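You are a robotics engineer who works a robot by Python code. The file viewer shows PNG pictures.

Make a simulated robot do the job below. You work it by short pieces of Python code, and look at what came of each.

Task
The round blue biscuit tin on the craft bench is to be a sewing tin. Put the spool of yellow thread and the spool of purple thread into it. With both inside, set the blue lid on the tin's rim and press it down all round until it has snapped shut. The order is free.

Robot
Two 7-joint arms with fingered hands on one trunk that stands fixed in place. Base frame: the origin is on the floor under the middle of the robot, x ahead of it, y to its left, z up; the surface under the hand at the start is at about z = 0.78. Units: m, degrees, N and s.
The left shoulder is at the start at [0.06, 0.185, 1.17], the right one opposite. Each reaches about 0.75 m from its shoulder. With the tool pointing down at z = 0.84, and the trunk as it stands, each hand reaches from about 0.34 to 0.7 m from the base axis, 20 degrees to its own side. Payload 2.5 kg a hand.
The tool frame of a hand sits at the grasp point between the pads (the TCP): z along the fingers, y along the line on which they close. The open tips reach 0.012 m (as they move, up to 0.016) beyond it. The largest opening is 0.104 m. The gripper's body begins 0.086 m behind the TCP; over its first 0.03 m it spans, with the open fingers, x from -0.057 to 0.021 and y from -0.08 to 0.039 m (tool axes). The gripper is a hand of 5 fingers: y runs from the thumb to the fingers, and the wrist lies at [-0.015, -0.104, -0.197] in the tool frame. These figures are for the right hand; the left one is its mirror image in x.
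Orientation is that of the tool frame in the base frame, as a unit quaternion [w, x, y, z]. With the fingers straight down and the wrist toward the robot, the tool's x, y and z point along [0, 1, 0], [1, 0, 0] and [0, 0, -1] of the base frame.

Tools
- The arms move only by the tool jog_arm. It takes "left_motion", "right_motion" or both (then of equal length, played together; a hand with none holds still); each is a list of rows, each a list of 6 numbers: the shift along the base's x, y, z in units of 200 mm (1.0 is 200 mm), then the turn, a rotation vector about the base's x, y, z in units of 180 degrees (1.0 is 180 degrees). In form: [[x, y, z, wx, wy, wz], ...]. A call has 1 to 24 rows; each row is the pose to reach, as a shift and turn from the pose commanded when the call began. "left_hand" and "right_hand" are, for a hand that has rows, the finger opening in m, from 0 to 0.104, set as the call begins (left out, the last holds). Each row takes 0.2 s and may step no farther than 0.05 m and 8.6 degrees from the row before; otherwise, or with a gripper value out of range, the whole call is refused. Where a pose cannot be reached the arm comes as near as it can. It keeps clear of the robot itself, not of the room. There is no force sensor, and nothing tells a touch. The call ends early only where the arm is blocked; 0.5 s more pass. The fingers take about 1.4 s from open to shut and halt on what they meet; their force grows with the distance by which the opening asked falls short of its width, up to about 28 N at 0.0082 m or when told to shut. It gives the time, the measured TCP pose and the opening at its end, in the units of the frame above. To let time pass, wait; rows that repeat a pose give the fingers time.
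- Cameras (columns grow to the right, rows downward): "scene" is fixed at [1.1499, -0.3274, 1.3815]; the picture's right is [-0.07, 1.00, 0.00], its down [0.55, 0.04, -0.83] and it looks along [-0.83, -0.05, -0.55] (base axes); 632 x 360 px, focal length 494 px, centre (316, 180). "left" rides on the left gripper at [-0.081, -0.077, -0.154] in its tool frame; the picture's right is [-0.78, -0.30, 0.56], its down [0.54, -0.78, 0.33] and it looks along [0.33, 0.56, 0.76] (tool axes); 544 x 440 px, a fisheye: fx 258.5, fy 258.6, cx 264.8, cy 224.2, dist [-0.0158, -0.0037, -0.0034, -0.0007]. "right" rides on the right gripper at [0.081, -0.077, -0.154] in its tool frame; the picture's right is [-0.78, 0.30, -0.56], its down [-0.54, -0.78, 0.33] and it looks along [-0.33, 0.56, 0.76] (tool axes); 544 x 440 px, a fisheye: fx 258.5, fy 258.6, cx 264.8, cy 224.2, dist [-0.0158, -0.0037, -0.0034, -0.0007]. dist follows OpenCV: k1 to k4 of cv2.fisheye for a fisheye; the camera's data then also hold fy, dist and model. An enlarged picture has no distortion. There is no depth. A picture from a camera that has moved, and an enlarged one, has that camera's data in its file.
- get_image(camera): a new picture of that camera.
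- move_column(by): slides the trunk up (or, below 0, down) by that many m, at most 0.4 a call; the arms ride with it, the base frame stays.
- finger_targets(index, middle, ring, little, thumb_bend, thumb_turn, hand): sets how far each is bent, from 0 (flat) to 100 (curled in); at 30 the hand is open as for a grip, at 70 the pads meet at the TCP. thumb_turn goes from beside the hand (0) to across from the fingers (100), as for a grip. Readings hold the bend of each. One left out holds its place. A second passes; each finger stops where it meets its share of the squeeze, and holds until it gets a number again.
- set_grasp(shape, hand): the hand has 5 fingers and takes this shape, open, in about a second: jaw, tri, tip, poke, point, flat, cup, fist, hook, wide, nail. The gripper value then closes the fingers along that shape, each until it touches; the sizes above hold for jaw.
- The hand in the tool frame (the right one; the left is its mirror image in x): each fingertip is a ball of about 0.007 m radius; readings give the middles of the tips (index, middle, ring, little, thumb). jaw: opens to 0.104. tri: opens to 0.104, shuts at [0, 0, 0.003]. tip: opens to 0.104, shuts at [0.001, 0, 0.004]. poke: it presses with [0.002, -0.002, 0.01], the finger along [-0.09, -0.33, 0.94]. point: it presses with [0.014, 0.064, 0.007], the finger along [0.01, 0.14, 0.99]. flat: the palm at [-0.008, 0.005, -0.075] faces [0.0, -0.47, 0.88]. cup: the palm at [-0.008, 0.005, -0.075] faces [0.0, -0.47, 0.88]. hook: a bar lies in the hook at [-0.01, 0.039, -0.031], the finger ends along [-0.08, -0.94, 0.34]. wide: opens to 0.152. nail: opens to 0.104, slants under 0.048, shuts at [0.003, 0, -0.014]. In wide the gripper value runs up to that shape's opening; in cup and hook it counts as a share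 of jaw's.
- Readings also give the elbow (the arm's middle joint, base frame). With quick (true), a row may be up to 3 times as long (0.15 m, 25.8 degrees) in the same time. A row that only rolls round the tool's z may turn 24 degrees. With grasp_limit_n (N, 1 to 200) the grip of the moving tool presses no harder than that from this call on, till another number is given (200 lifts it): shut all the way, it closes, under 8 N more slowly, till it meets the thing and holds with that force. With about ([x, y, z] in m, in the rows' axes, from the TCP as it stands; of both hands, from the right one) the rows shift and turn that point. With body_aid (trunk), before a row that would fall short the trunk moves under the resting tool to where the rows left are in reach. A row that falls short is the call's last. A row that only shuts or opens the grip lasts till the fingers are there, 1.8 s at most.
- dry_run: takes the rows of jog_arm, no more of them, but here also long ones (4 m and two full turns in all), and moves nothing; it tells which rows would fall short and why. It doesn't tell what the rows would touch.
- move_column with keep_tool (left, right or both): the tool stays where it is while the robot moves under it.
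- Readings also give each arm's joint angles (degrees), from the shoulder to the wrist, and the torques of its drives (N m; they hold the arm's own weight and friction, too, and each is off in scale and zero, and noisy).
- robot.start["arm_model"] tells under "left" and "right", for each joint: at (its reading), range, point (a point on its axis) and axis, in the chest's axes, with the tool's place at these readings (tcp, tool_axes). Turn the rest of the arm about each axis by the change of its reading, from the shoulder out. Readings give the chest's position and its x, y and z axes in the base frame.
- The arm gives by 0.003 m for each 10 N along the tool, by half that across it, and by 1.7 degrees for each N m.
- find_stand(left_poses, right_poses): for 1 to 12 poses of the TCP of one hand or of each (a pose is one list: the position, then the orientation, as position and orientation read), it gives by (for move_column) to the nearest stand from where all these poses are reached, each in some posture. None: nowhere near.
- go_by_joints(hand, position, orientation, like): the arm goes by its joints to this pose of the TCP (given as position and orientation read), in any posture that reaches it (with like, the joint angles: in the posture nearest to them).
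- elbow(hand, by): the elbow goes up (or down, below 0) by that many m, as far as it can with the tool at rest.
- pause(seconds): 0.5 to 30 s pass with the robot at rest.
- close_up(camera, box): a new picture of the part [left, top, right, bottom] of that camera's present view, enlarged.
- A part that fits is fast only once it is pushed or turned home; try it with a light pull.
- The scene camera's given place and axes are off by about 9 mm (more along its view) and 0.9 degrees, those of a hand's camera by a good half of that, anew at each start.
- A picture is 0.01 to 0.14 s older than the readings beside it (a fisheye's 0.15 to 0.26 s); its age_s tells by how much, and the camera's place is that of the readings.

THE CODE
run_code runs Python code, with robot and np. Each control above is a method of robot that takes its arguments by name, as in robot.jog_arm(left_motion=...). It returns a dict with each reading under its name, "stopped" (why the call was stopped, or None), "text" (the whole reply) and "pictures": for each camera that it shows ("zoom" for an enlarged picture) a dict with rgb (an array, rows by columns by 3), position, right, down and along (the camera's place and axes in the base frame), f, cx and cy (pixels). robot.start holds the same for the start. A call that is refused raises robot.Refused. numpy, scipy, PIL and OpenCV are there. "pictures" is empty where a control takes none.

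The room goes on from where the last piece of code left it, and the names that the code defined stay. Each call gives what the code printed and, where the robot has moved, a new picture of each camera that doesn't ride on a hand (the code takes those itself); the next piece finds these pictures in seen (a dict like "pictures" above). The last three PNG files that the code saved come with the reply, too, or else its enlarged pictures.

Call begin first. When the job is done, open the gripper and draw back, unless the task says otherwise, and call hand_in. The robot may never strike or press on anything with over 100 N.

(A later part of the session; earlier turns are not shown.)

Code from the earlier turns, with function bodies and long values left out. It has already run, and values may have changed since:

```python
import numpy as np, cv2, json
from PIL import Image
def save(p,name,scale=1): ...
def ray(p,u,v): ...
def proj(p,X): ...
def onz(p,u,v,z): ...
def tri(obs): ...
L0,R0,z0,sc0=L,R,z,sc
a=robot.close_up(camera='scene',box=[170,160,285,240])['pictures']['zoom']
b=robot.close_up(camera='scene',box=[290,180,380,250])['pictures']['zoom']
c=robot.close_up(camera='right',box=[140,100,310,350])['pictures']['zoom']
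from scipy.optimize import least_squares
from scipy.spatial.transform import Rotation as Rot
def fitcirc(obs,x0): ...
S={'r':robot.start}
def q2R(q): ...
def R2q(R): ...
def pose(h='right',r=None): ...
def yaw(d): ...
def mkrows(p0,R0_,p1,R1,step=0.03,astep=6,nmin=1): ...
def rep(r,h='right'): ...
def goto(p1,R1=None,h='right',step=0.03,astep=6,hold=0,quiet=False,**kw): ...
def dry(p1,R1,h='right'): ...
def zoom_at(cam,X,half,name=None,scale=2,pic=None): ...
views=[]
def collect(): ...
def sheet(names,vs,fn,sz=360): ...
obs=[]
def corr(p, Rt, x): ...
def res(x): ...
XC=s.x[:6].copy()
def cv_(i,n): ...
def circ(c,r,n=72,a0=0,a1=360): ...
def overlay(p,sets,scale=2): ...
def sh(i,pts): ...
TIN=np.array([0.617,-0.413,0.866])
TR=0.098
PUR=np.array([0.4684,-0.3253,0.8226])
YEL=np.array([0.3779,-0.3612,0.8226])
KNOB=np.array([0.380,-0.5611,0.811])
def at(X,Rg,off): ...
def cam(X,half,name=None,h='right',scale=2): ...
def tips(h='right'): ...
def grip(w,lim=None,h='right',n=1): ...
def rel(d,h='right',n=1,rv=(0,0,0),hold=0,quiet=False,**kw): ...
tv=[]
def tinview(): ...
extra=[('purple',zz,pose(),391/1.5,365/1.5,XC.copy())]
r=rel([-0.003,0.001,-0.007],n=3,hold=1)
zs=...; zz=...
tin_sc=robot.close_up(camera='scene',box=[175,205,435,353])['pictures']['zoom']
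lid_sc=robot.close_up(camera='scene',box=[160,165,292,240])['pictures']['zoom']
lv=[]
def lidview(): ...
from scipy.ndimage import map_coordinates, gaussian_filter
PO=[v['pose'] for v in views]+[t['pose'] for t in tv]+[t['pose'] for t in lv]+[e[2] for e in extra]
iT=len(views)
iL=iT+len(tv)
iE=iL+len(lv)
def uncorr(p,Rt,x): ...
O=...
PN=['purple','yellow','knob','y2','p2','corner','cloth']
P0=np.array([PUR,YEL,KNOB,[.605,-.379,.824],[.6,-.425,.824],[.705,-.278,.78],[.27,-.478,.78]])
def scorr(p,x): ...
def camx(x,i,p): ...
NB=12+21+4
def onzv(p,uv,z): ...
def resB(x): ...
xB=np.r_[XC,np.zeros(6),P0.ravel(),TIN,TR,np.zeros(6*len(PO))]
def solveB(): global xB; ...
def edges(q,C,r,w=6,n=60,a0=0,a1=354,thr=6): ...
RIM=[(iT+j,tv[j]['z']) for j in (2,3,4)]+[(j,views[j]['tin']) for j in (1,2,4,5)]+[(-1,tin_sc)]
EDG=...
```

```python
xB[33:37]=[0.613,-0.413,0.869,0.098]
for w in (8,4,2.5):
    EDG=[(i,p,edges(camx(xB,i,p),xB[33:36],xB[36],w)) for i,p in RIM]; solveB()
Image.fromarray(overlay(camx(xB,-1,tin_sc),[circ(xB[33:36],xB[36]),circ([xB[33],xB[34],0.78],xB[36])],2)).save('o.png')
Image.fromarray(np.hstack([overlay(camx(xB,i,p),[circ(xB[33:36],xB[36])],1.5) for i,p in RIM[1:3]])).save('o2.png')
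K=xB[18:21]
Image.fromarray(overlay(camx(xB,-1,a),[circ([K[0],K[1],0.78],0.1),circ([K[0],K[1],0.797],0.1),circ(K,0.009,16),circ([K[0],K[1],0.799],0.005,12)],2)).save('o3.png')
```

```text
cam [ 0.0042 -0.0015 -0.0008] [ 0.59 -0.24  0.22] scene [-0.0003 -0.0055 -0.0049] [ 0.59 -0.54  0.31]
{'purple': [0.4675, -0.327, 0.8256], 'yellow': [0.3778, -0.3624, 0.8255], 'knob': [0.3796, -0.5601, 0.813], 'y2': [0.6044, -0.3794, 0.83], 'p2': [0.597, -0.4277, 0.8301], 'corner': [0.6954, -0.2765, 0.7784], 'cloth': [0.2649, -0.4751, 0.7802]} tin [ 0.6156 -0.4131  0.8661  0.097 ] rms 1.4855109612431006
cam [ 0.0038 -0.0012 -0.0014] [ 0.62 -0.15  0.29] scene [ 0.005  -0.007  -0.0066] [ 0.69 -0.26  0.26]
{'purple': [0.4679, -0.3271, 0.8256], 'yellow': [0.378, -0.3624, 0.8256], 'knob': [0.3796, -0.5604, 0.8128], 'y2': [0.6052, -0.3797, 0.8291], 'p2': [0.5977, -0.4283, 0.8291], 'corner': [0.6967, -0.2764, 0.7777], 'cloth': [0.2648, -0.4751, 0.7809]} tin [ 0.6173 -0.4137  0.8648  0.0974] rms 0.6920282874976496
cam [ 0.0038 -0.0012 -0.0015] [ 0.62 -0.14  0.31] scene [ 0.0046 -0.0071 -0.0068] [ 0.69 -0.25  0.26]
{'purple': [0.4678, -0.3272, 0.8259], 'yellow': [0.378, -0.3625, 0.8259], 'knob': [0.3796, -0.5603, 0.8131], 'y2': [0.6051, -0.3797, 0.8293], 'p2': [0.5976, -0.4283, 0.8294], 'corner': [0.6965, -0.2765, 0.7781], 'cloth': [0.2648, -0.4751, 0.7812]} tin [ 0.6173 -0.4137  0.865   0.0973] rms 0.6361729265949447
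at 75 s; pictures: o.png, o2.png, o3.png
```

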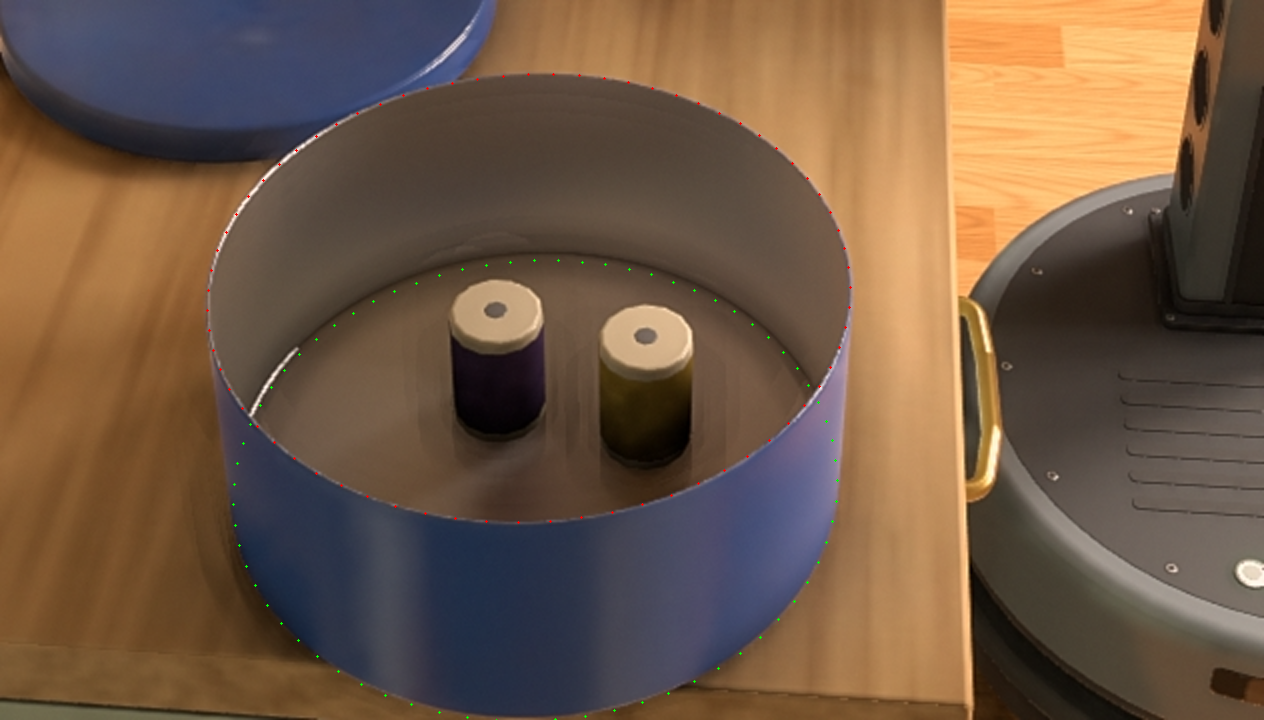

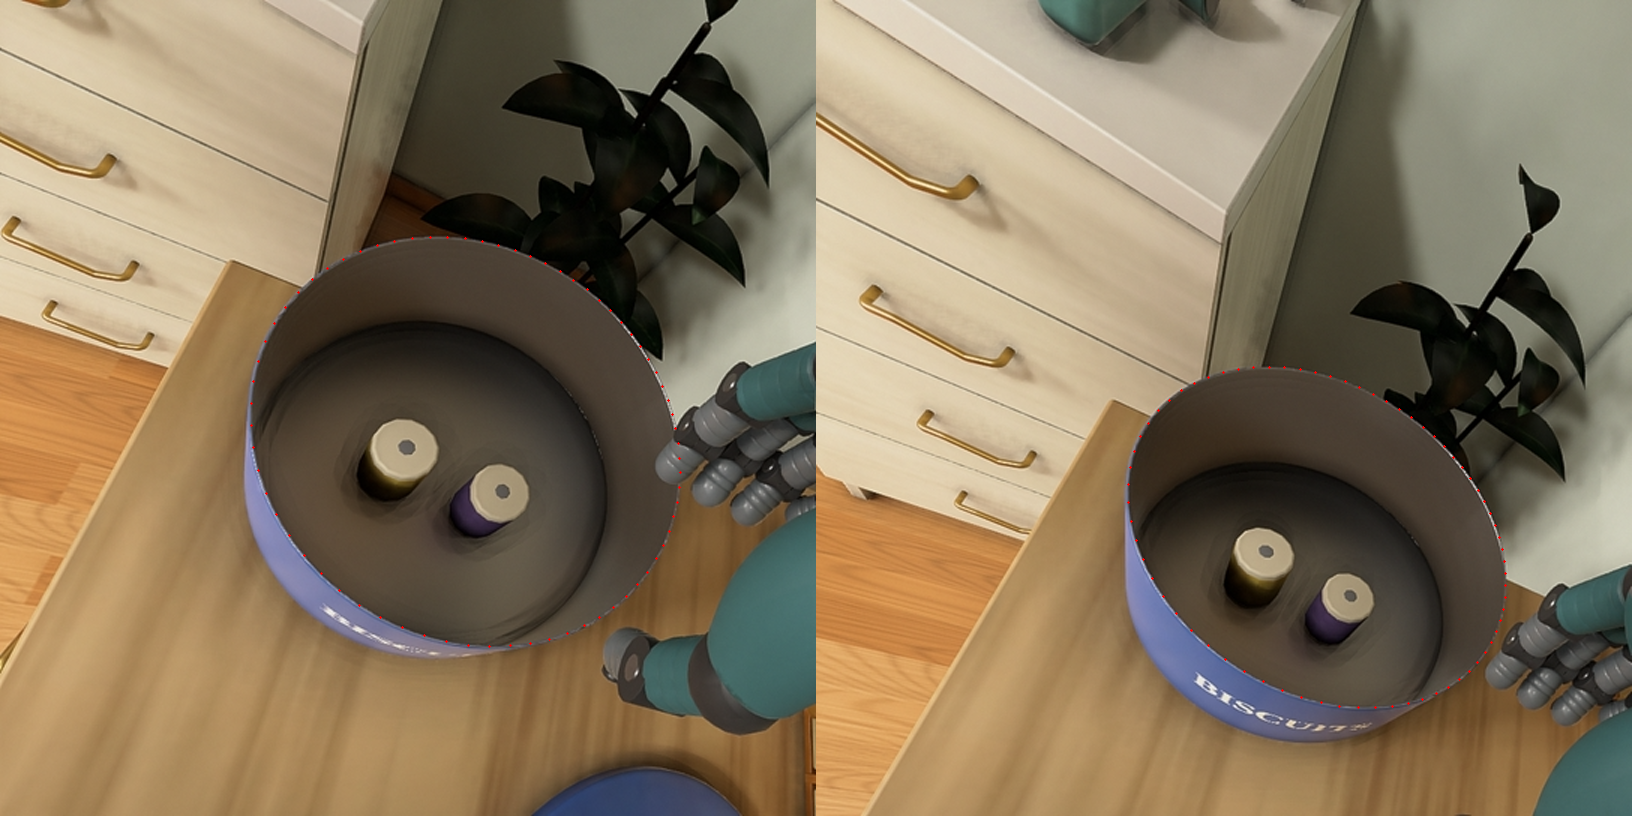

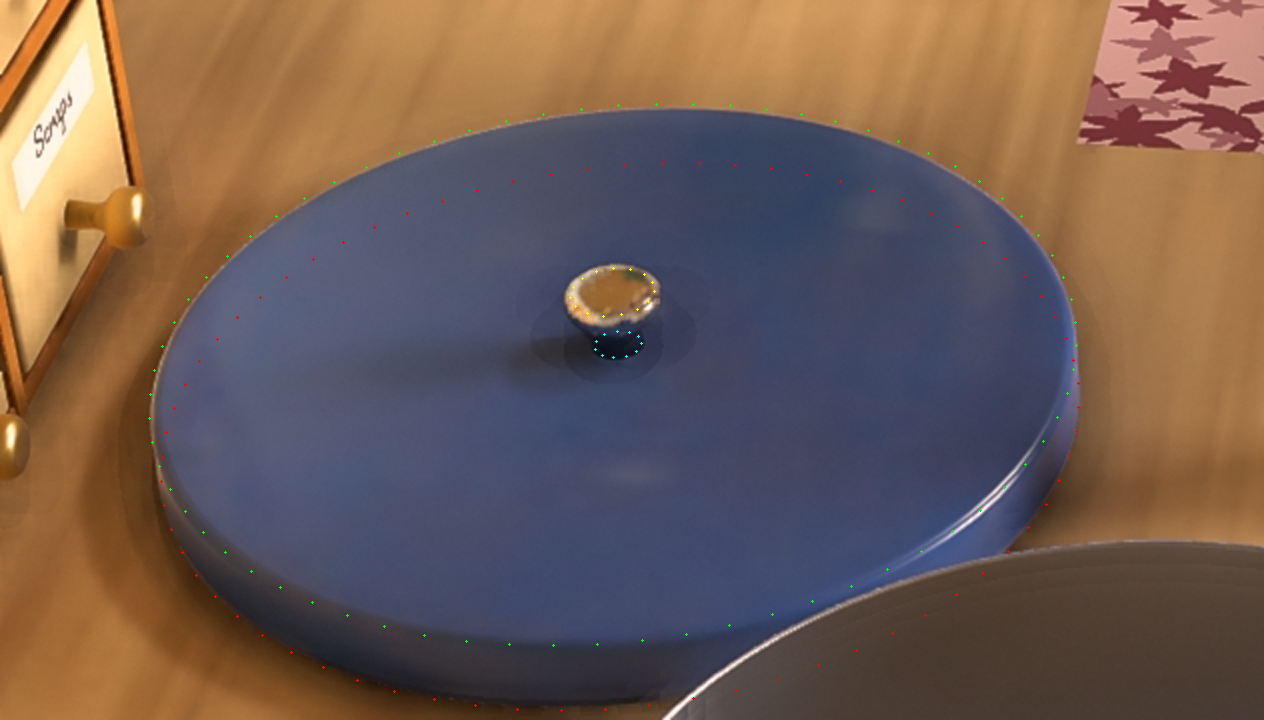

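```python
XC=xB[:6].copy(); XS=xB[6:12].copy(); TIN=xB[33:36].copy(); TR=xB[36]; KNOB=xB[18:21].copy()
def scz(X,half,name=None):
    z=scorr(zoom_at('scene',X,half,pic=sc0),XS)
    if name: save(z,name,2)
    return z
r=robot.set_grasp(shape='tri',hand='right'); S['r']=r; print(r['right_fingertips'])
Rk=yaw(-15); Pk=at([KNOB[0],KNOB[1],0.811],Rk,[-0.002,0,0])
goto(Pk+[0,0,0.06],Rk,right_hand=0.042,hold=4)
goto(Pk+[0,0,0.018],Rk,step=0.012,hold=1)
S['r']=robot.pause(seconds=0.5); rep(S['r']); print(S['r']['right_fingertips'],Pk)
zz=cam(KNOB,70)
Image.fromarray(overlay(zz,[tips(),circ(KNOB,.01,24)],1.5)).save('h.png')
zs=scz(KNOB+[0,0,.02],60)
Image.fromarray(overlay(zs,[tips(),circ(KNOB,.01,24)],2)).save('sc.png')
```

```text
[[0.0089, 0.0573, 0.003], [-0.0078, 0.058, 0.0036], [-0.0253, -0.0066, -0.0528], [-0.0361, -0.009, -0.058], [-0.0002, -0.059, 0.002]]
t 77.9 stop None right p [ 0.3823 -0.5586  0.8707] rv [  0.   -0.2 -15.2] gap 0.0413 J [43.5, 96.4, -70.3, 80.5, 102.3, -27.4, -3.9] T [4.21, 8.19, 4.43, -1.27, 0.07, 0.71, 0.0] elb [0.0599, -0.4551, 1.1771]
t 79.1 stop None right p [ 0.3784 -0.5598  0.8284] rv [ -0.1   0.1 -15. ] gap 0.0413 J [40.6, 92.2, -74.0, 76.4, 106.4, -21.0, -8.5] T [3.82, 8.27, 3.7, -0.98, 0.0, 0.76, 0.06] elb [0.0696, -0.4538, 1.1623]
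t 79.6 stop None right p [ 0.3782 -0.5594  0.8282] rv [ -0.2   0.1 -15. ] gap 0.0413 J [40.5, 92.2, -74.0, 76.5, 106.3, -20.9, -8.4] T [4.5, 8.59, 4.19, -1.3, 0.05, 0.66, 0.03] elb [0.0696, -0.4538, 1.1623]
[[0.0085, 0.0279, 0.0041], [-0.0096, 0.0283, 0.0038], [-0.0254, -0.0069, -0.055], [-0.0361, -0.0086, -0.0618], [0.0003, -0.0292, 0.0029]] [ 0.38006912 -0.55839254  0.811     ]
at 80 s; pictures: scene, h.png, sc.png
```

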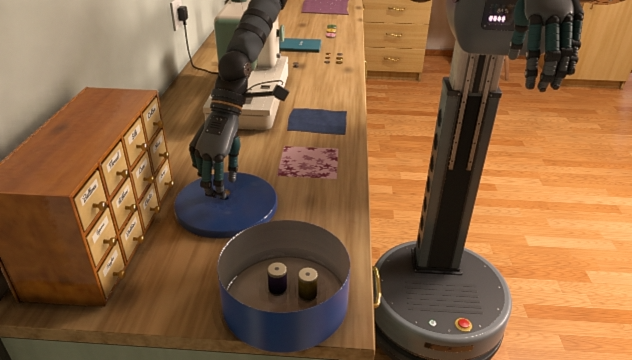

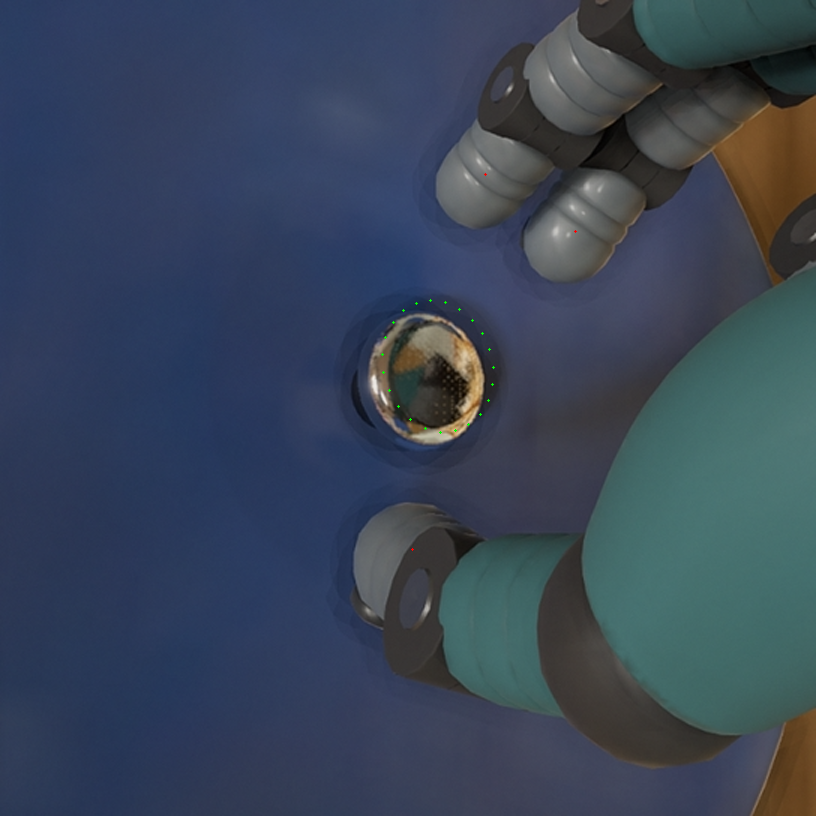

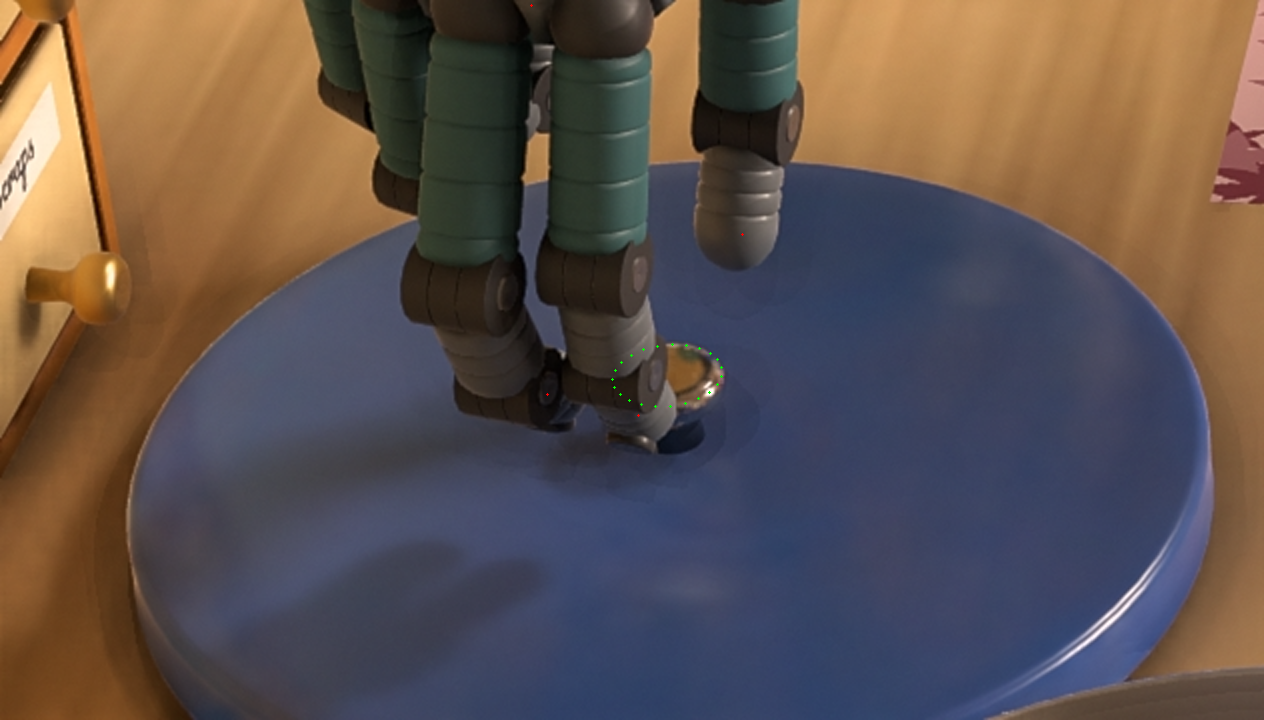

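```python
print(onz(zz,427/1.5,379/1.5,0.812))
rel([0.0003,-0.0008,-0.0172],n=4,hold=1)
zs=scz(KNOB+[0,0,.01],53); save(zs,'sc0.png',2)
grip(0.0,14); S['r']=robot.pause(seconds=0.7); rep(S['r']); print(S['r']['right_fingertips'])
zz=cam(KNOB,60,'h.png',scale=1.5)
zs=scz(KNOB+[0,0,.01],60,'sc.png')
```

```text
[ 0.37735512 -0.5590326   0.812     ]
t 81.1 stop None right p [ 0.3784 -0.5597  0.8121] rv [ -0.2   0.1 -15. ] gap 0.0413 J [39.3, 89.9, -75.0, 74.1, 108.6, -18.8, -10.8] T [4.73, 8.82, 4.02, -1.32, 0.07, 0.67, 0.02] elb [0.0763, -0.4549, 1.1486]
t 83.0 stop None right p [ 0.3783 -0.5597  0.8117] rv [ -0.2   0.2 -15. ] gap 0.0127 J [39.3, 89.9, -75.0, 74.1, 108.6, -18.7, -10.7] T [4.76, 8.94, 4.54, -1.34, 0.07, 0.8, 0.05] elb [0.0763, -0.4549, 1.1486]
[[0.0096, 0.0112, 0.0037], [-0.0094, 0.0127, 0.0045], [-0.0254, -0.0067, -0.0593], [-0.0356, -0.0067, -0.0673], [-0.0005, -0.0154, 0.0037]] [67.0, 66.0, 98.0, 100.0, 64.0, 100.0]
t 83.7 stop None right p [ 0.3785 -0.5597  0.8119] rv [ -0.1   0.1 -15. ] gap 0.0125 J [39.3, 89.9, -75.0, 74.1, 108.6, -18.7, -10.8] T [4.69, 9.0, 4.31, -1.34, 0.16, 0.81, -0.02] elb [0.0763, -0.4549, 1.1486]
[[0.0096, 0.0112, 0.0037], [-0.008, 0.0114, 0.0038], [-0.0246, -0.0057, -0.0646], [-0.0369, -0.0055, -0.0703], [-0.0007, -0.0153, 0.0028]]
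at 84 s; pictures: scene, sc0.png, h.png, sc.png
```

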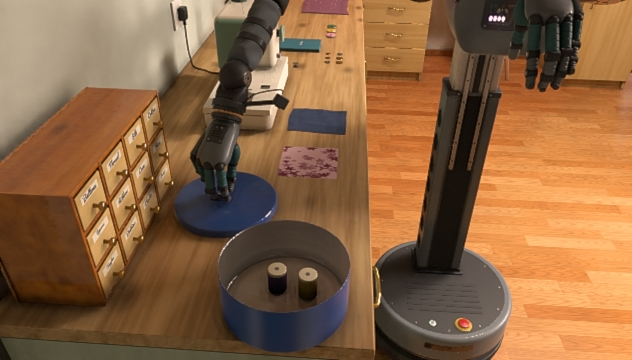

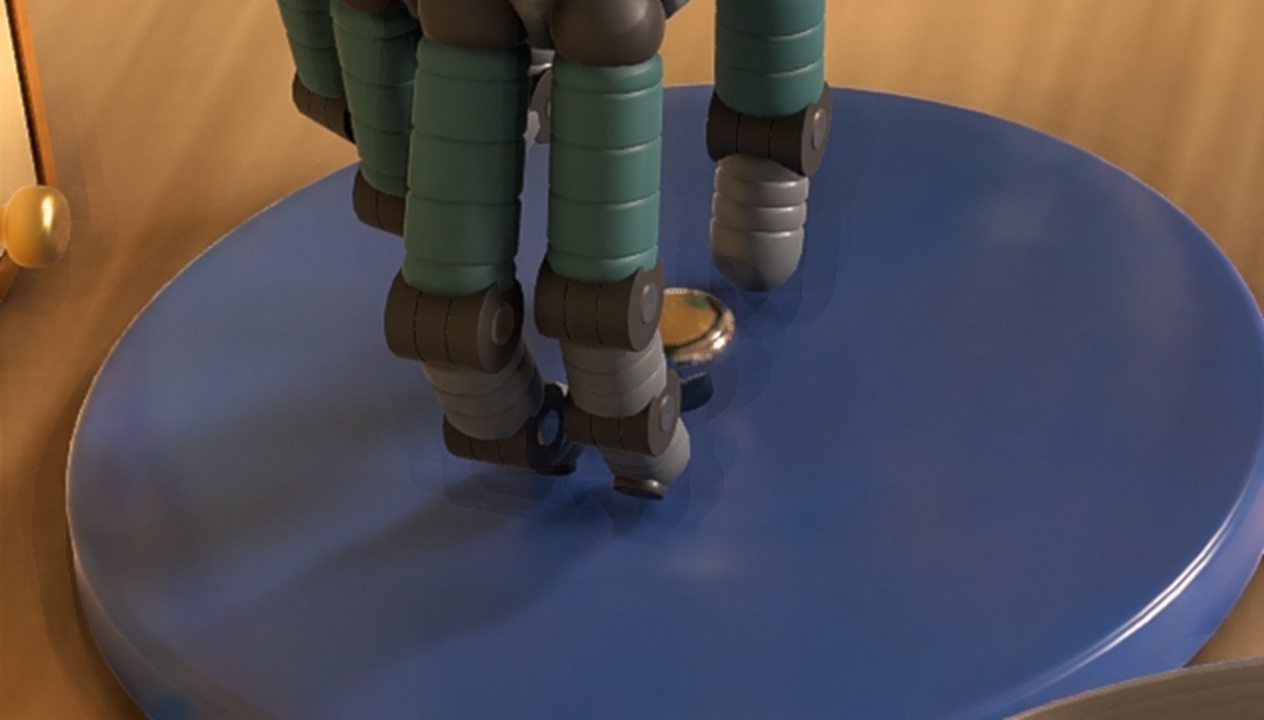

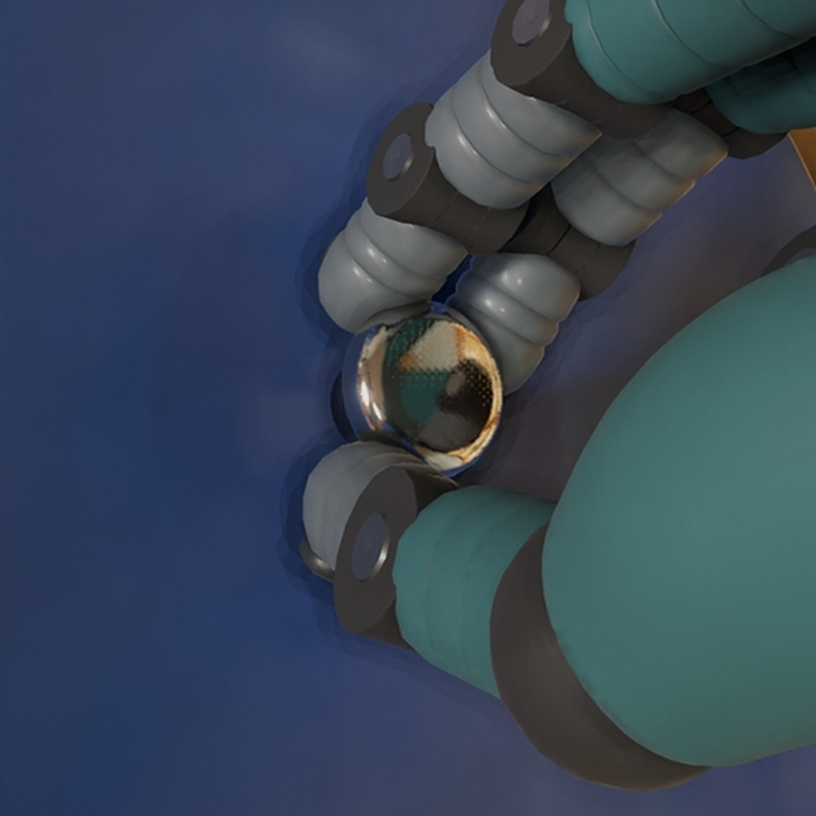

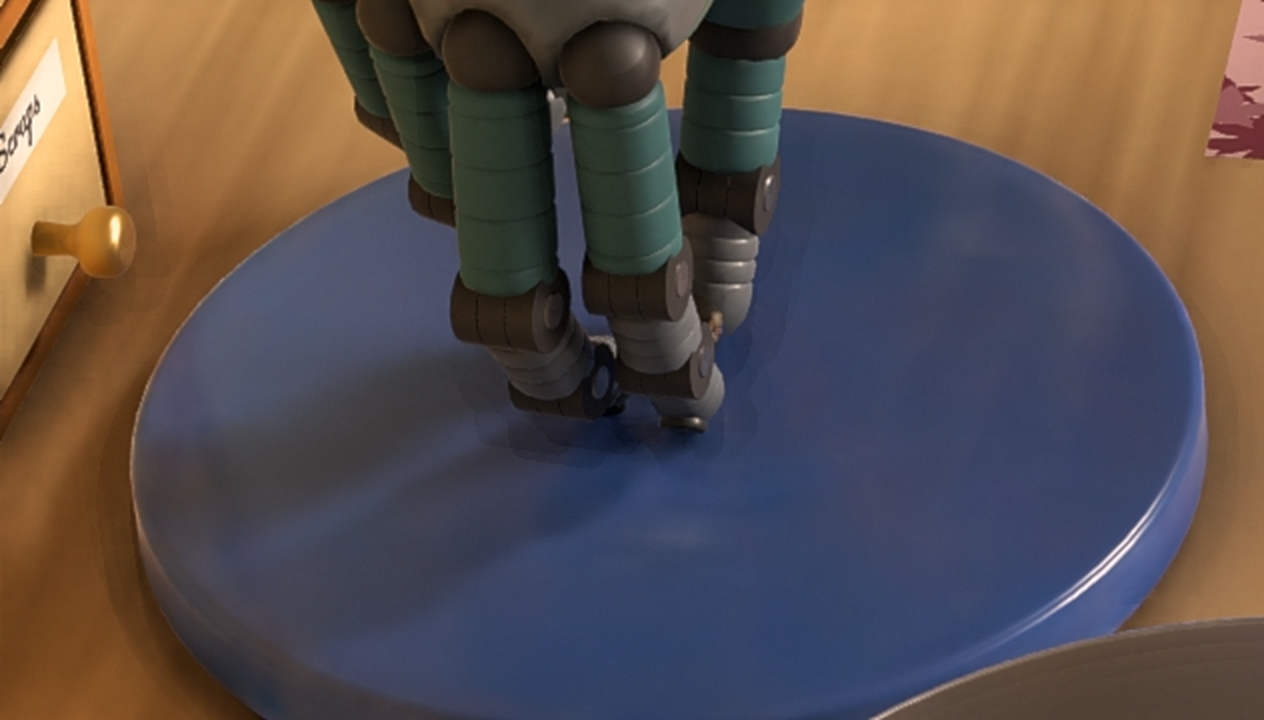

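```python
def lidR(x): return Rot.from_rotvec([x[3],x[4],0])
PROF=[(0.0997,0.0),(0.0997,0.0135),(0.0988,0.0158),(0.0965,0.0168)]
def lidpts(x,prof=None,n=240):
    prof=prof or PROF
    return np.vstack([lidR(x).apply(circ([0,0,h],r,n,0,360-360/n))+x[:3] for r,h in prof])
def support(q,x,nr,prof=None):
    uv=proj(q,lidpts(x,prof)); d=uv@nr.T; return d.max(0),uv[d.argmax(0)]
def siledges(q,x,w=6,n=90,thr=5,prof=None,mode='blue'):
    t=np.linspace(0,2*np.pi,n,endpoint=False); NR=np.stack([np.cos(t),np.sin(t)],1)
    _,uv=support(q,x,NR,prof)
    im=gaussian_filter(q['rgb'].astype(float),(0.7,0.7,0)); s=np.arange(-w-2,w+2.01,.25); out=[];on=[]
    H,W=im.shape[:2]
    for p_,n_ in zip(uv,NR):
        if not(w+3<p_[0]<W-w-3 and w+3<p_[1]<H-w-3): continue
        pts=p_+s[:,None]*n_-.5
        pr=np.stack([map_coordinates(im[...,ch],[pts[:,1],pts[:,0]],order=1) for ch in range(3)],1)
        if mode=='blue':
            bl=pr[:,2]-pr[:,0]
            if not(bl[0]>12 and bl[0]>pr[0,1]-pr[0,0]+5 and bl[-1]<3): continue
            g=-np.gradient(bl)*4
        else: g=np.linalg.norm(np.gradient(pr,axis=0),axis=1)*4
        j=g.argmax()
        if g[j]>thr and 7<j<len(s)-8: out.append(p_+s[j]*n_); on.append(n_)
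    return np.array(out),np.array(on)
def fitlid(qs,x0,ws=(14,6,3),free=(0,1,2,3,4),verbose=True,prof=None):
    x=np.array(x0,float); free=list(free)
    for w in ws:
        E=[(q,)+siledges(q,x,w,prof=prof) for q in qs]; E=[e for e in E if len(e[1])]
        def rs(y):
            xx=x.copy(); xx[free]=y; r=[]
            for q,uv,nr in E:
                dist=np.linalg.norm(q['position']-xx[:3])
                r+=list(((uv*nr).sum(1)-support(q,xx,nr,prof)[0])*dist/q['f']*1000)
            return np.array(r)
        s=least_squares(rs,x[free],x_scale=0.001,loss='soft_l1',f_scale=0.3,diff_step=None); x[free]=s.x
    if verbose: print('lid',np.round(x[:3],4),'tilt',np.round(np.degrees(x[3:5]),2),'n',[len(e[1]) for e in E],'rms mm',round(float(np.std(s.fun)),2),'mean',round(float(np.mean(s.fun)),2))
    return x,E
def showlid(q,x,extra_=[],scale=2):
    return overlay(q,[lidR(x).apply(circ([0,0,0],PROF[0][0]))+x[:3],lidR(x).apply(circ([0,0,PROF[2][1]],PROF[2][0]))+x[:3]]+extra_,scale)
x0=[KNOB[0],KNOB[1],0.781,0,0]
qs0=[camx(xB,-1,lid_sc),camx(xB,iL,lv[0]['z']),camx(xB,iL+1,lv[1]['z'])]
xl,E=fitlid(qs0,x0); fitlid(qs0[:1],x0); fitlid(qs0[:1],x0,free=(0,1,2)); fitlid(qs0[1:],x0)
rel([0,0,0.02],n=5,hold=1)
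S['r']=robot.pause(seconds=0.7); rep(S['r']); print(S['r']['right_fingertips'])
zs=scz(KNOB,70); zz=cam(pose()[0]+[0,0,-0.02],170)
x1,E=fitlid([zs,zz],[KNOB[0]-.001,KNOB[1],0.80,0,0],ws=(20,8,3)); fitlid([zs],x1)
Image.fromarray(showlid(zs,x1)).save('sc.png'); Image.fromarray(showlid(zz,x1,scale=1.5)).save('h.png')
```

```text
lid [ 0.3795 -0.56    0.7808] tilt [-0.27  0.07] n [44, 85, 83] rms mm 0.25 mean -0.02
lid [ 0.3788 -0.5603  0.7808] tilt [-0.35 -0.6 ] n [47] rms mm 0.18 mean -0.01
lid [ 0.3804 -0.5601  0.7814] tilt [0. 0.] n [43] rms mm 0.19 mean -0.02
lid [ 0.3796 -0.56    0.7807] tilt [-0.33  0.15] n [85, 83] rms mm 0.26 mean -0.0
t 85.1 stop None right p [ 0.3789 -0.5593  0.8329] rv [ -0.2   0.2 -14.8] gap 0.0117 J [40.4, 92.5, -73.3, 76.7, 106.0, -21.5, -8.1] T [5.13, 8.33, 4.52, -1.7, 0.17, 0.75, -0.01] elb [0.0696, -0.4575, 1.1619]
t 85.8 stop None right p [ 0.3791 -0.5594  0.8328] rv [ -0.1   0.1 -15. ] gap 0.0117 J [40.4, 92.5, -73.3, 76.7, 106.1, -21.5, -8.1] T [4.5, 8.41, 4.49, -1.32, 0.09, 0.83, 0.03] elb [0.0696, -0.4575, 1.1619]
[[0.0096, 0.0112, 0.0037], [-0.0083, 0.0115, 0.0037], [-0.0255, -0.0051, -0.0658], [-0.0369, -0.0055, -0.0703], [-0.0007, -0.0153, 0.0028]]
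lid [ 0.3774 -0.561   0.8017] tilt [-1.21  0.23] n [58, 77] rms mm 0.28 mean -0.01
lid [ 0.3785 -0.5611  0.8024] tilt [-1.03  0.24] n [59] rms mm 0.1 mean 0.0
at 86 s; pictures: scene, sc.png, h.png
```

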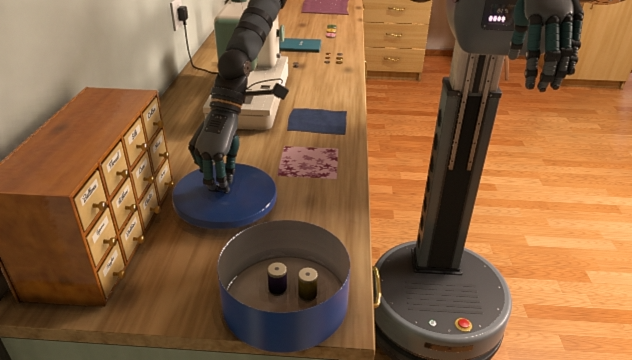

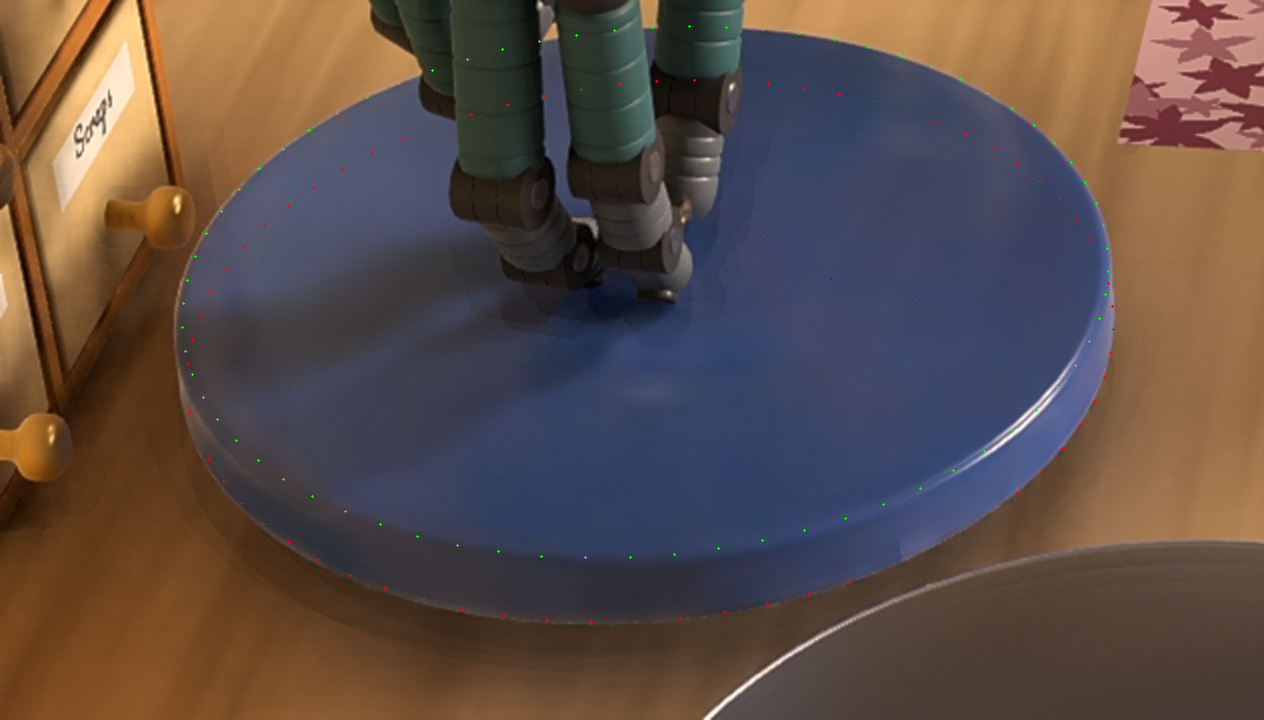

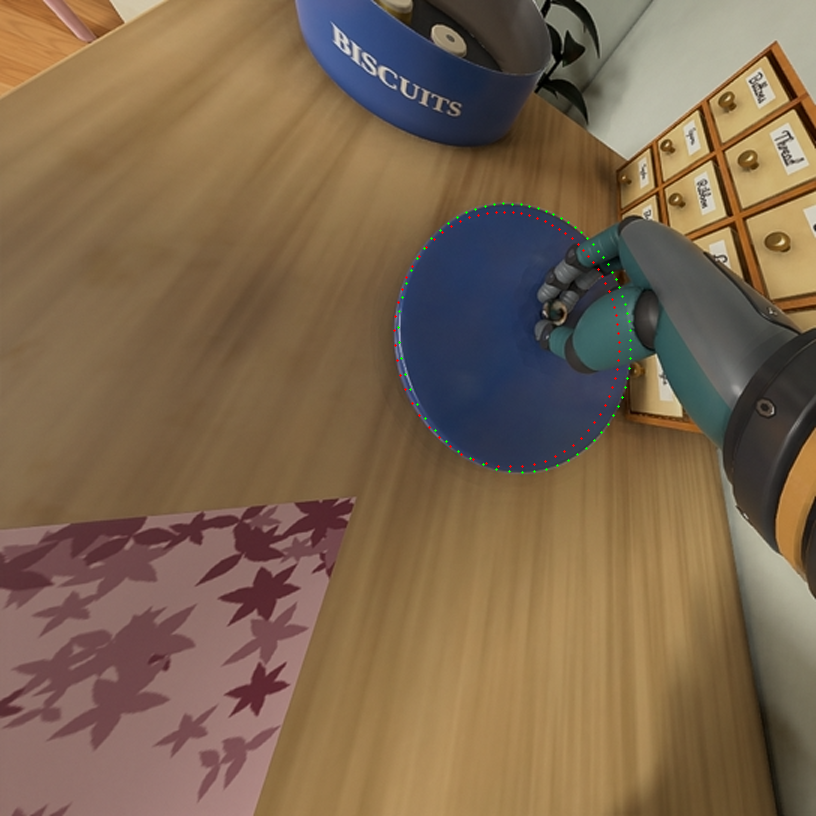

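```python
rel([0,0.03,0.02],n=4)
goto([0.40,-0.49,0.935],Rk,step=0.015)
goto([TIN[0]+0.0012,TIN[1]+0.0012,0.935],Rk,step=0.015,hold=1)
rel([0,0,-0.02],n=4,hold=1)
def look(x0=None,save_=True):
    S['r']=robot.pause(seconds=0.7); rep(S['r'])
    p=pose()[0]
    zs=scorr(robot.close_up(camera='scene',box=[185,180,385,330])['pictures']['zoom'],XS)
    zz=cam(p+[-0.01,0.02,-0.02],135)
    x0=x0 if x0 is not None else [p[0]-.0012,p[1]-.0013,p[2]-0.031,0,0]
    x,E=fitlid([zs,zz],x0,ws=(10,5,3)); xs,_=fitlid([zs],x,ws=(3,)); xh,_=fitlid([zz],x,ws=(3,))
    print('lid-tin mm',np.round((x[:3]-TIN)*1000,1))
    if save_:
        Image.fromarray(showlid(zs,x,[circ(TIN,TR)])).save('sc.png'); Image.fromarray(showlid(zz,x,[circ(TIN,TR)],scale=1.5)).save('h.png')
    return x,zs,zz
x,zs,zz=look()
```

```text
t 87.5 stop None right p [ 0.3798 -0.5302  0.8527] rv [ -0.2   0.1 -15. ] gap 0.0116 J [40.0, 96.9, -70.7, 87.7, 89.5, -23.0, 10.9] T [4.5, 7.78, 4.77, -1.21, 0.05, 0.83, -0.01] elb [0.0554, -0.4526, 1.1772]
t 89.3 stop None right p [ 0.3992 -0.4888  0.9336] rv [ -0.2   0.1 -15. ] gap 0.0116 J [45.1, 100.8, -58.8, 99.4, 81.2, -40.4, 22.9] T [4.68, 7.39, 5.21, -1.15, -0.08, 0.85, -0.03] elb [0.0426, -0.4515, 1.1985]
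t 93.1 stop None right p [ 0.6197 -0.412   0.9367] rv [  0.1  -0.2 -14.9] gap 0.0111 J [71.2, 44.8, -54.3, 46.6, 57.3, -59.7, 12.9] T [11.35, 2.76, 3.31, 2.19, -0.15, 0.9, 0.09] elb [0.255, -0.3656, 1.1168]
t 94.8 stop None right p [ 0.6185 -0.4129  0.9157] rv [  0.1  -0.4 -14.9] gap 0.0111 J [68.8, 44.5, -54.1, 46.3, 57.0, -57.1, 13.2] T [11.31, 2.84, 3.37, 1.98, -0.13, 0.77, 0.07] elb [0.2553, -0.3614, 1.1035]
t 95.5 stop None right p [ 0.6183 -0.413   0.9154] rv [  0.1  -0.2 -14.9] gap 0.0111 J [68.8, 44.5, -54.1, 46.2, 57.0, -57.1, 13.1] T [11.83, 2.21, 3.36, 1.86, -0.1, 0.82, 0.05] elb [0.2553, -0.3614, 1.1035]
lid [ 0.6171 -0.4133  0.8844] tilt [-1.35  0.54] n [63, 67] rms mm 0.4 mean 0.11
lid [ 0.618  -0.4136  0.8854] tilt [-1.41  0.43] n [63] rms mm 0.23 mean -0.02
lid [ 0.6172 -0.4128  0.8845] tilt [-1.25  0.84] n [67] rms mm 0.19 mean 0.01
lid-tin mm [-0.1  0.4 19.4]
at 96 s; pictures: scene, sc.png, h.png
```

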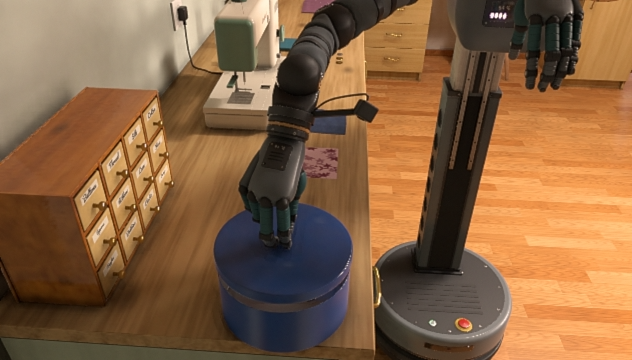

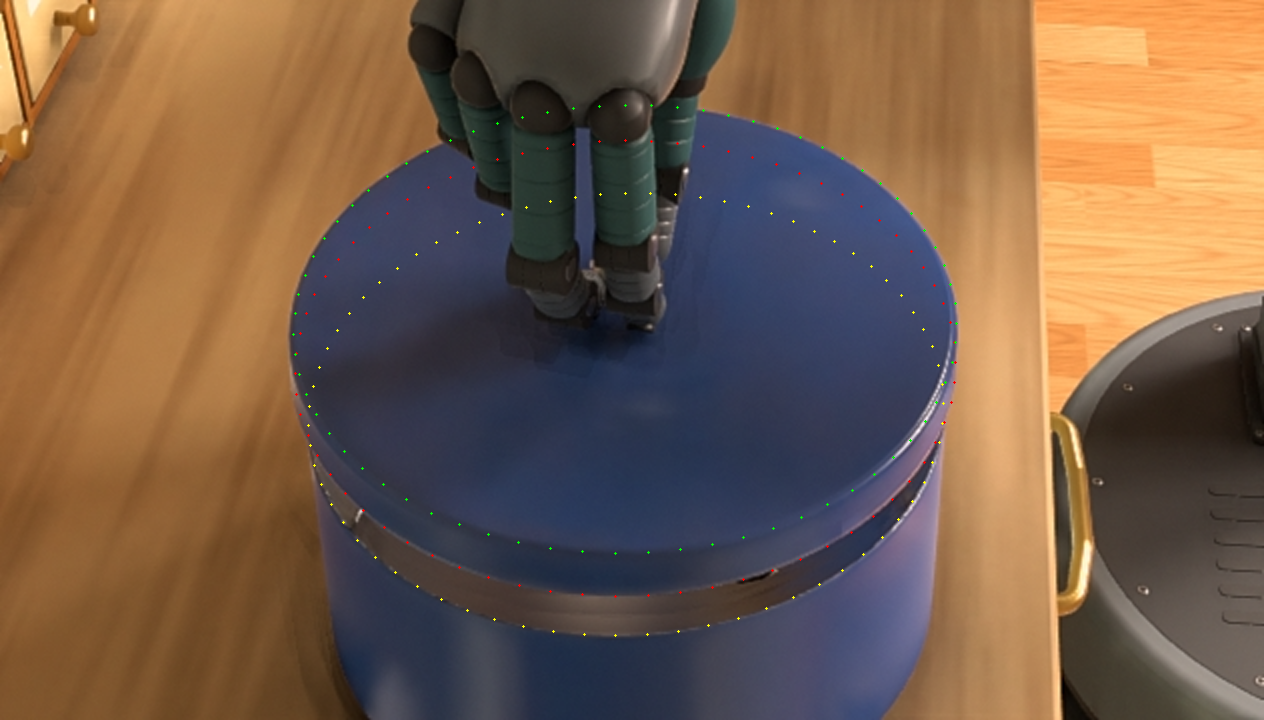

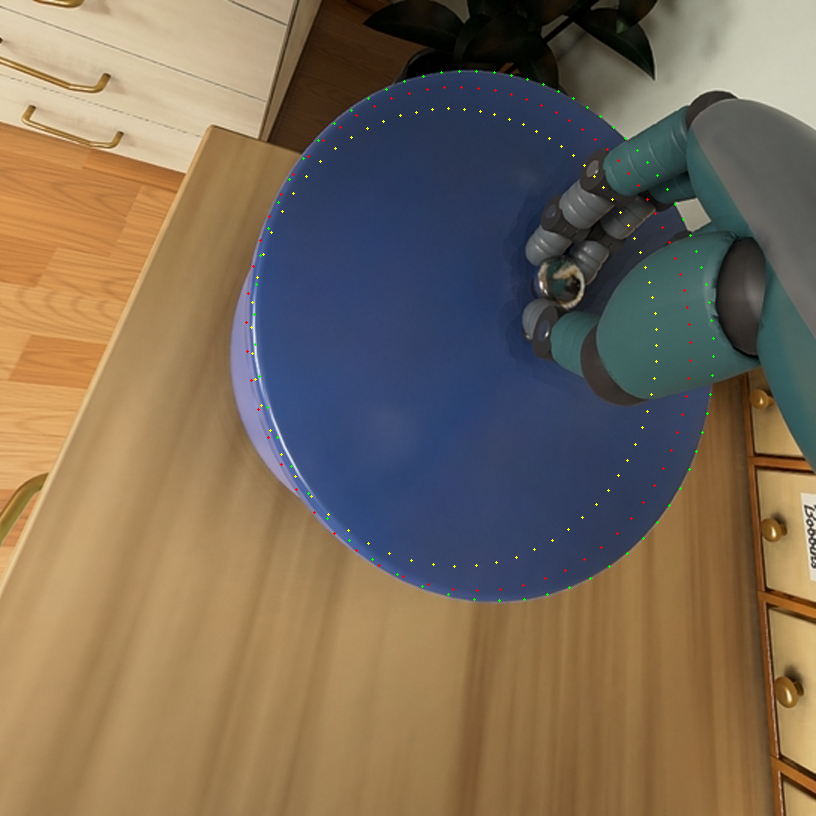

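```python
rel([-0.0004,-0.0008,-0.014],rv=(1.1,-0.45,0),n=5,hold=1)
x,zs,zz=look()
```

```text
t 96.9 stop None right p [ 0.6178 -0.4142  0.9007] rv [  1.4  -0.6 -15. ] gap 0.0112 J [69.8, 45.2, -59.1, 44.7, 62.2, -53.9, 12.9] T [11.41, 2.66, 3.64, 1.57, -0.09, 0.91, 0.03] elb [0.2519, -0.3663, 1.1037]
t 97.6 stop None right p [ 0.6179 -0.4142  0.9007] rv [  1.4  -0.6 -15. ] gap 0.0112 J [69.8, 45.2, -59.1, 44.7, 62.2, -53.9, 12.8] T [11.78, 2.13, 3.36, 1.5, -0.06, 0.83, 0.02] elb [0.2519, -0.3663, 1.1037]
lid [ 0.6178 -0.4134  0.8707] tilt [-0.27 -0.11] n [45, 69] rms mm 0.36 mean 0.09
lid [ 0.6193 -0.4137  0.872 ] tilt [ 0.02 -0.16] n [45] rms mm 0.24 mean -0.02
lid [ 0.6178 -0.4133  0.8707] tilt [-0.12  0.04] n [69] rms mm 0.26 mean 0.03
lid-tin mm [0.5 0.2 5.7]
at 98 s; pictures: scene, sc.png, h.png
```

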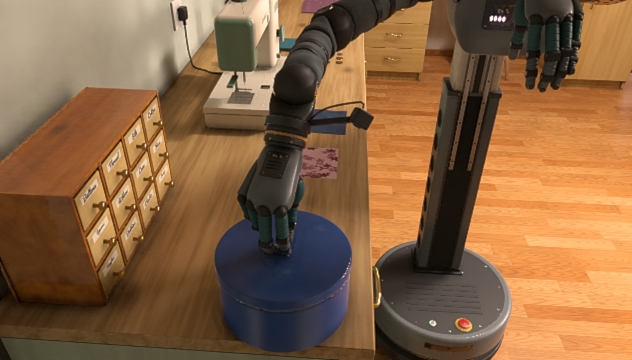

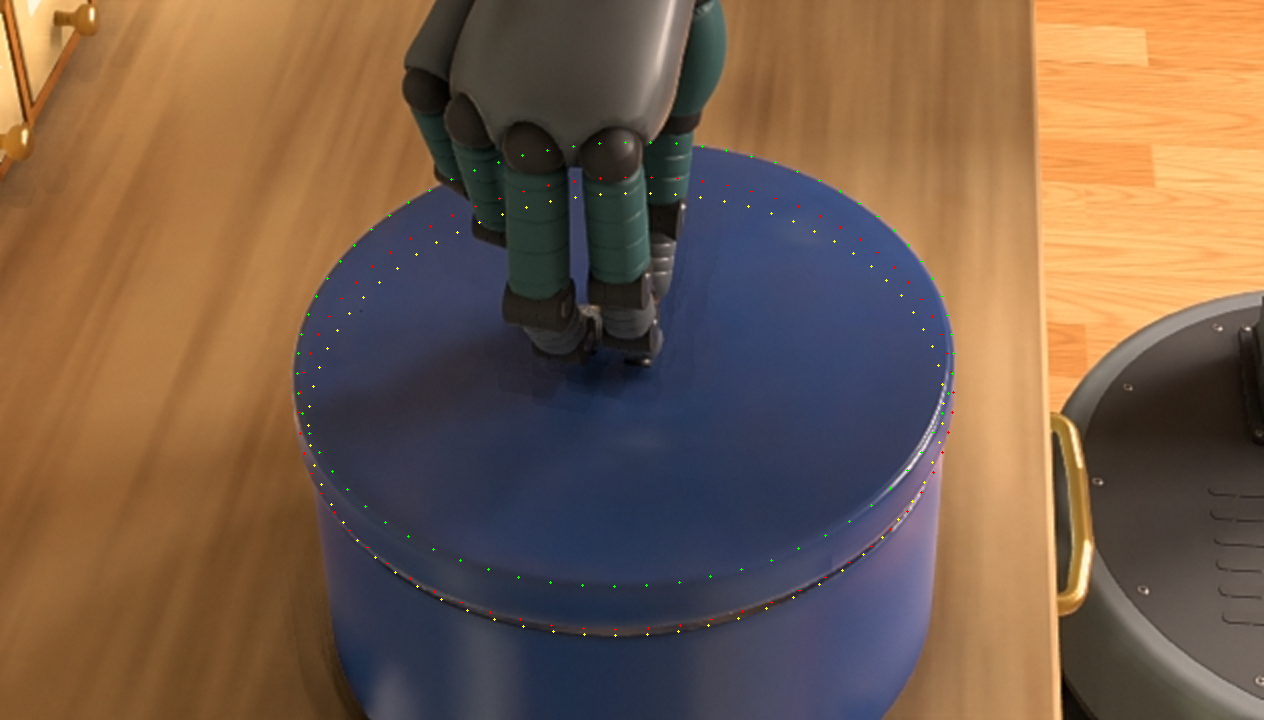

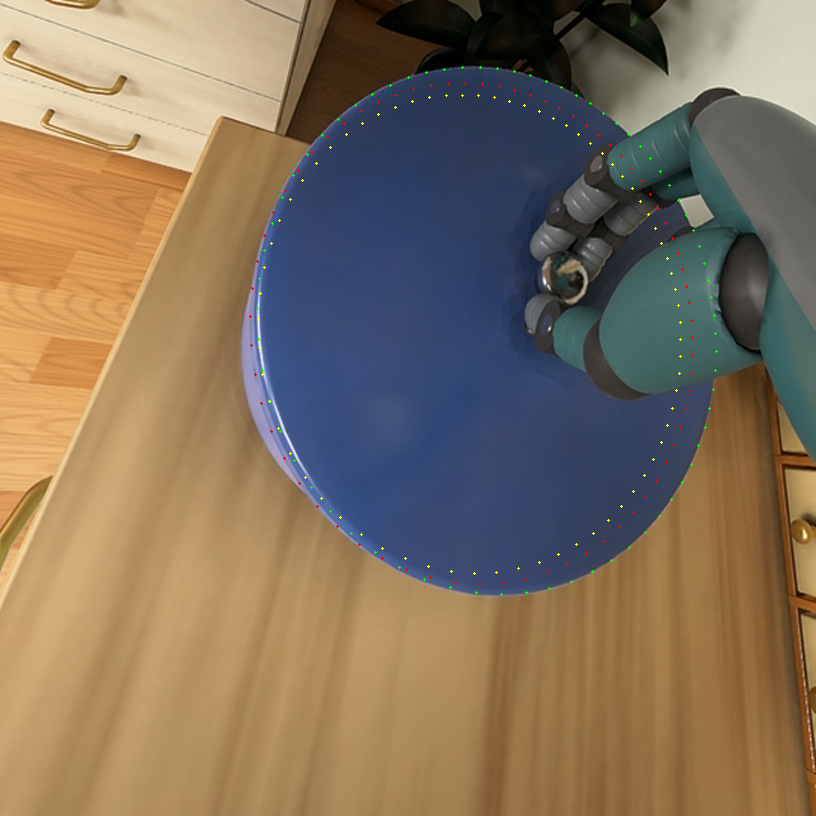

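```python
rel([-0.0006,-0.0001,-0.009],n=6,hold=1)
x,zs,zz=look()
print(S['r']['right_fingertips'])
```

```text
t 99.3 stop None right p [ 0.6178 -0.4132  0.8921] rv [  1.4  -0.6 -15. ] gap 0.0112 J [68.7, 45.1, -58.9, 44.5, 62.1, -52.8, 12.8] T [12.05, 2.04, 3.37, 1.36, -0.08, 0.8, 0.01] elb [0.2525, -0.3629, 1.0993]
t 100.0 stop None right p [ 0.618  -0.4131  0.8923] rv [  1.4  -0.6 -15. ] gap 0.0112 J [68.7, 45.1, -58.9, 44.5, 62.1, -52.8, 12.8] T [11.61, 2.46, 3.25, 1.59, -0.05, 0.82, 0.04] elb [0.2525, -0.3629, 1.0993]
lid [ 0.6155 -0.4145  0.8621] tilt [-0.22 -0.12] n [44, 70] rms mm 0.38 mean 0.01
lid [ 0.6179 -0.4139  0.8636] tilt [ 0.06 -0.55] n [44] rms mm 0.14 mean -0.0
lid [ 0.6155 -0.4146  0.8623] tilt [-0.16 -0.  ] n [70] rms mm 0.27 mean 0.03
lid-tin mm [-1.7 -0.8 -2.9]
[[0.0078, 0.0107, 0.0041], [-0.0091, 0.0108, 0.0042], [-0.0255, -0.0051, -0.0658], [-0.0369, -0.0055, -0.0703], [-0.0006, -0.0153, 0.0034]]
at 100 s; pictures: scene, sc.png, h.png
```

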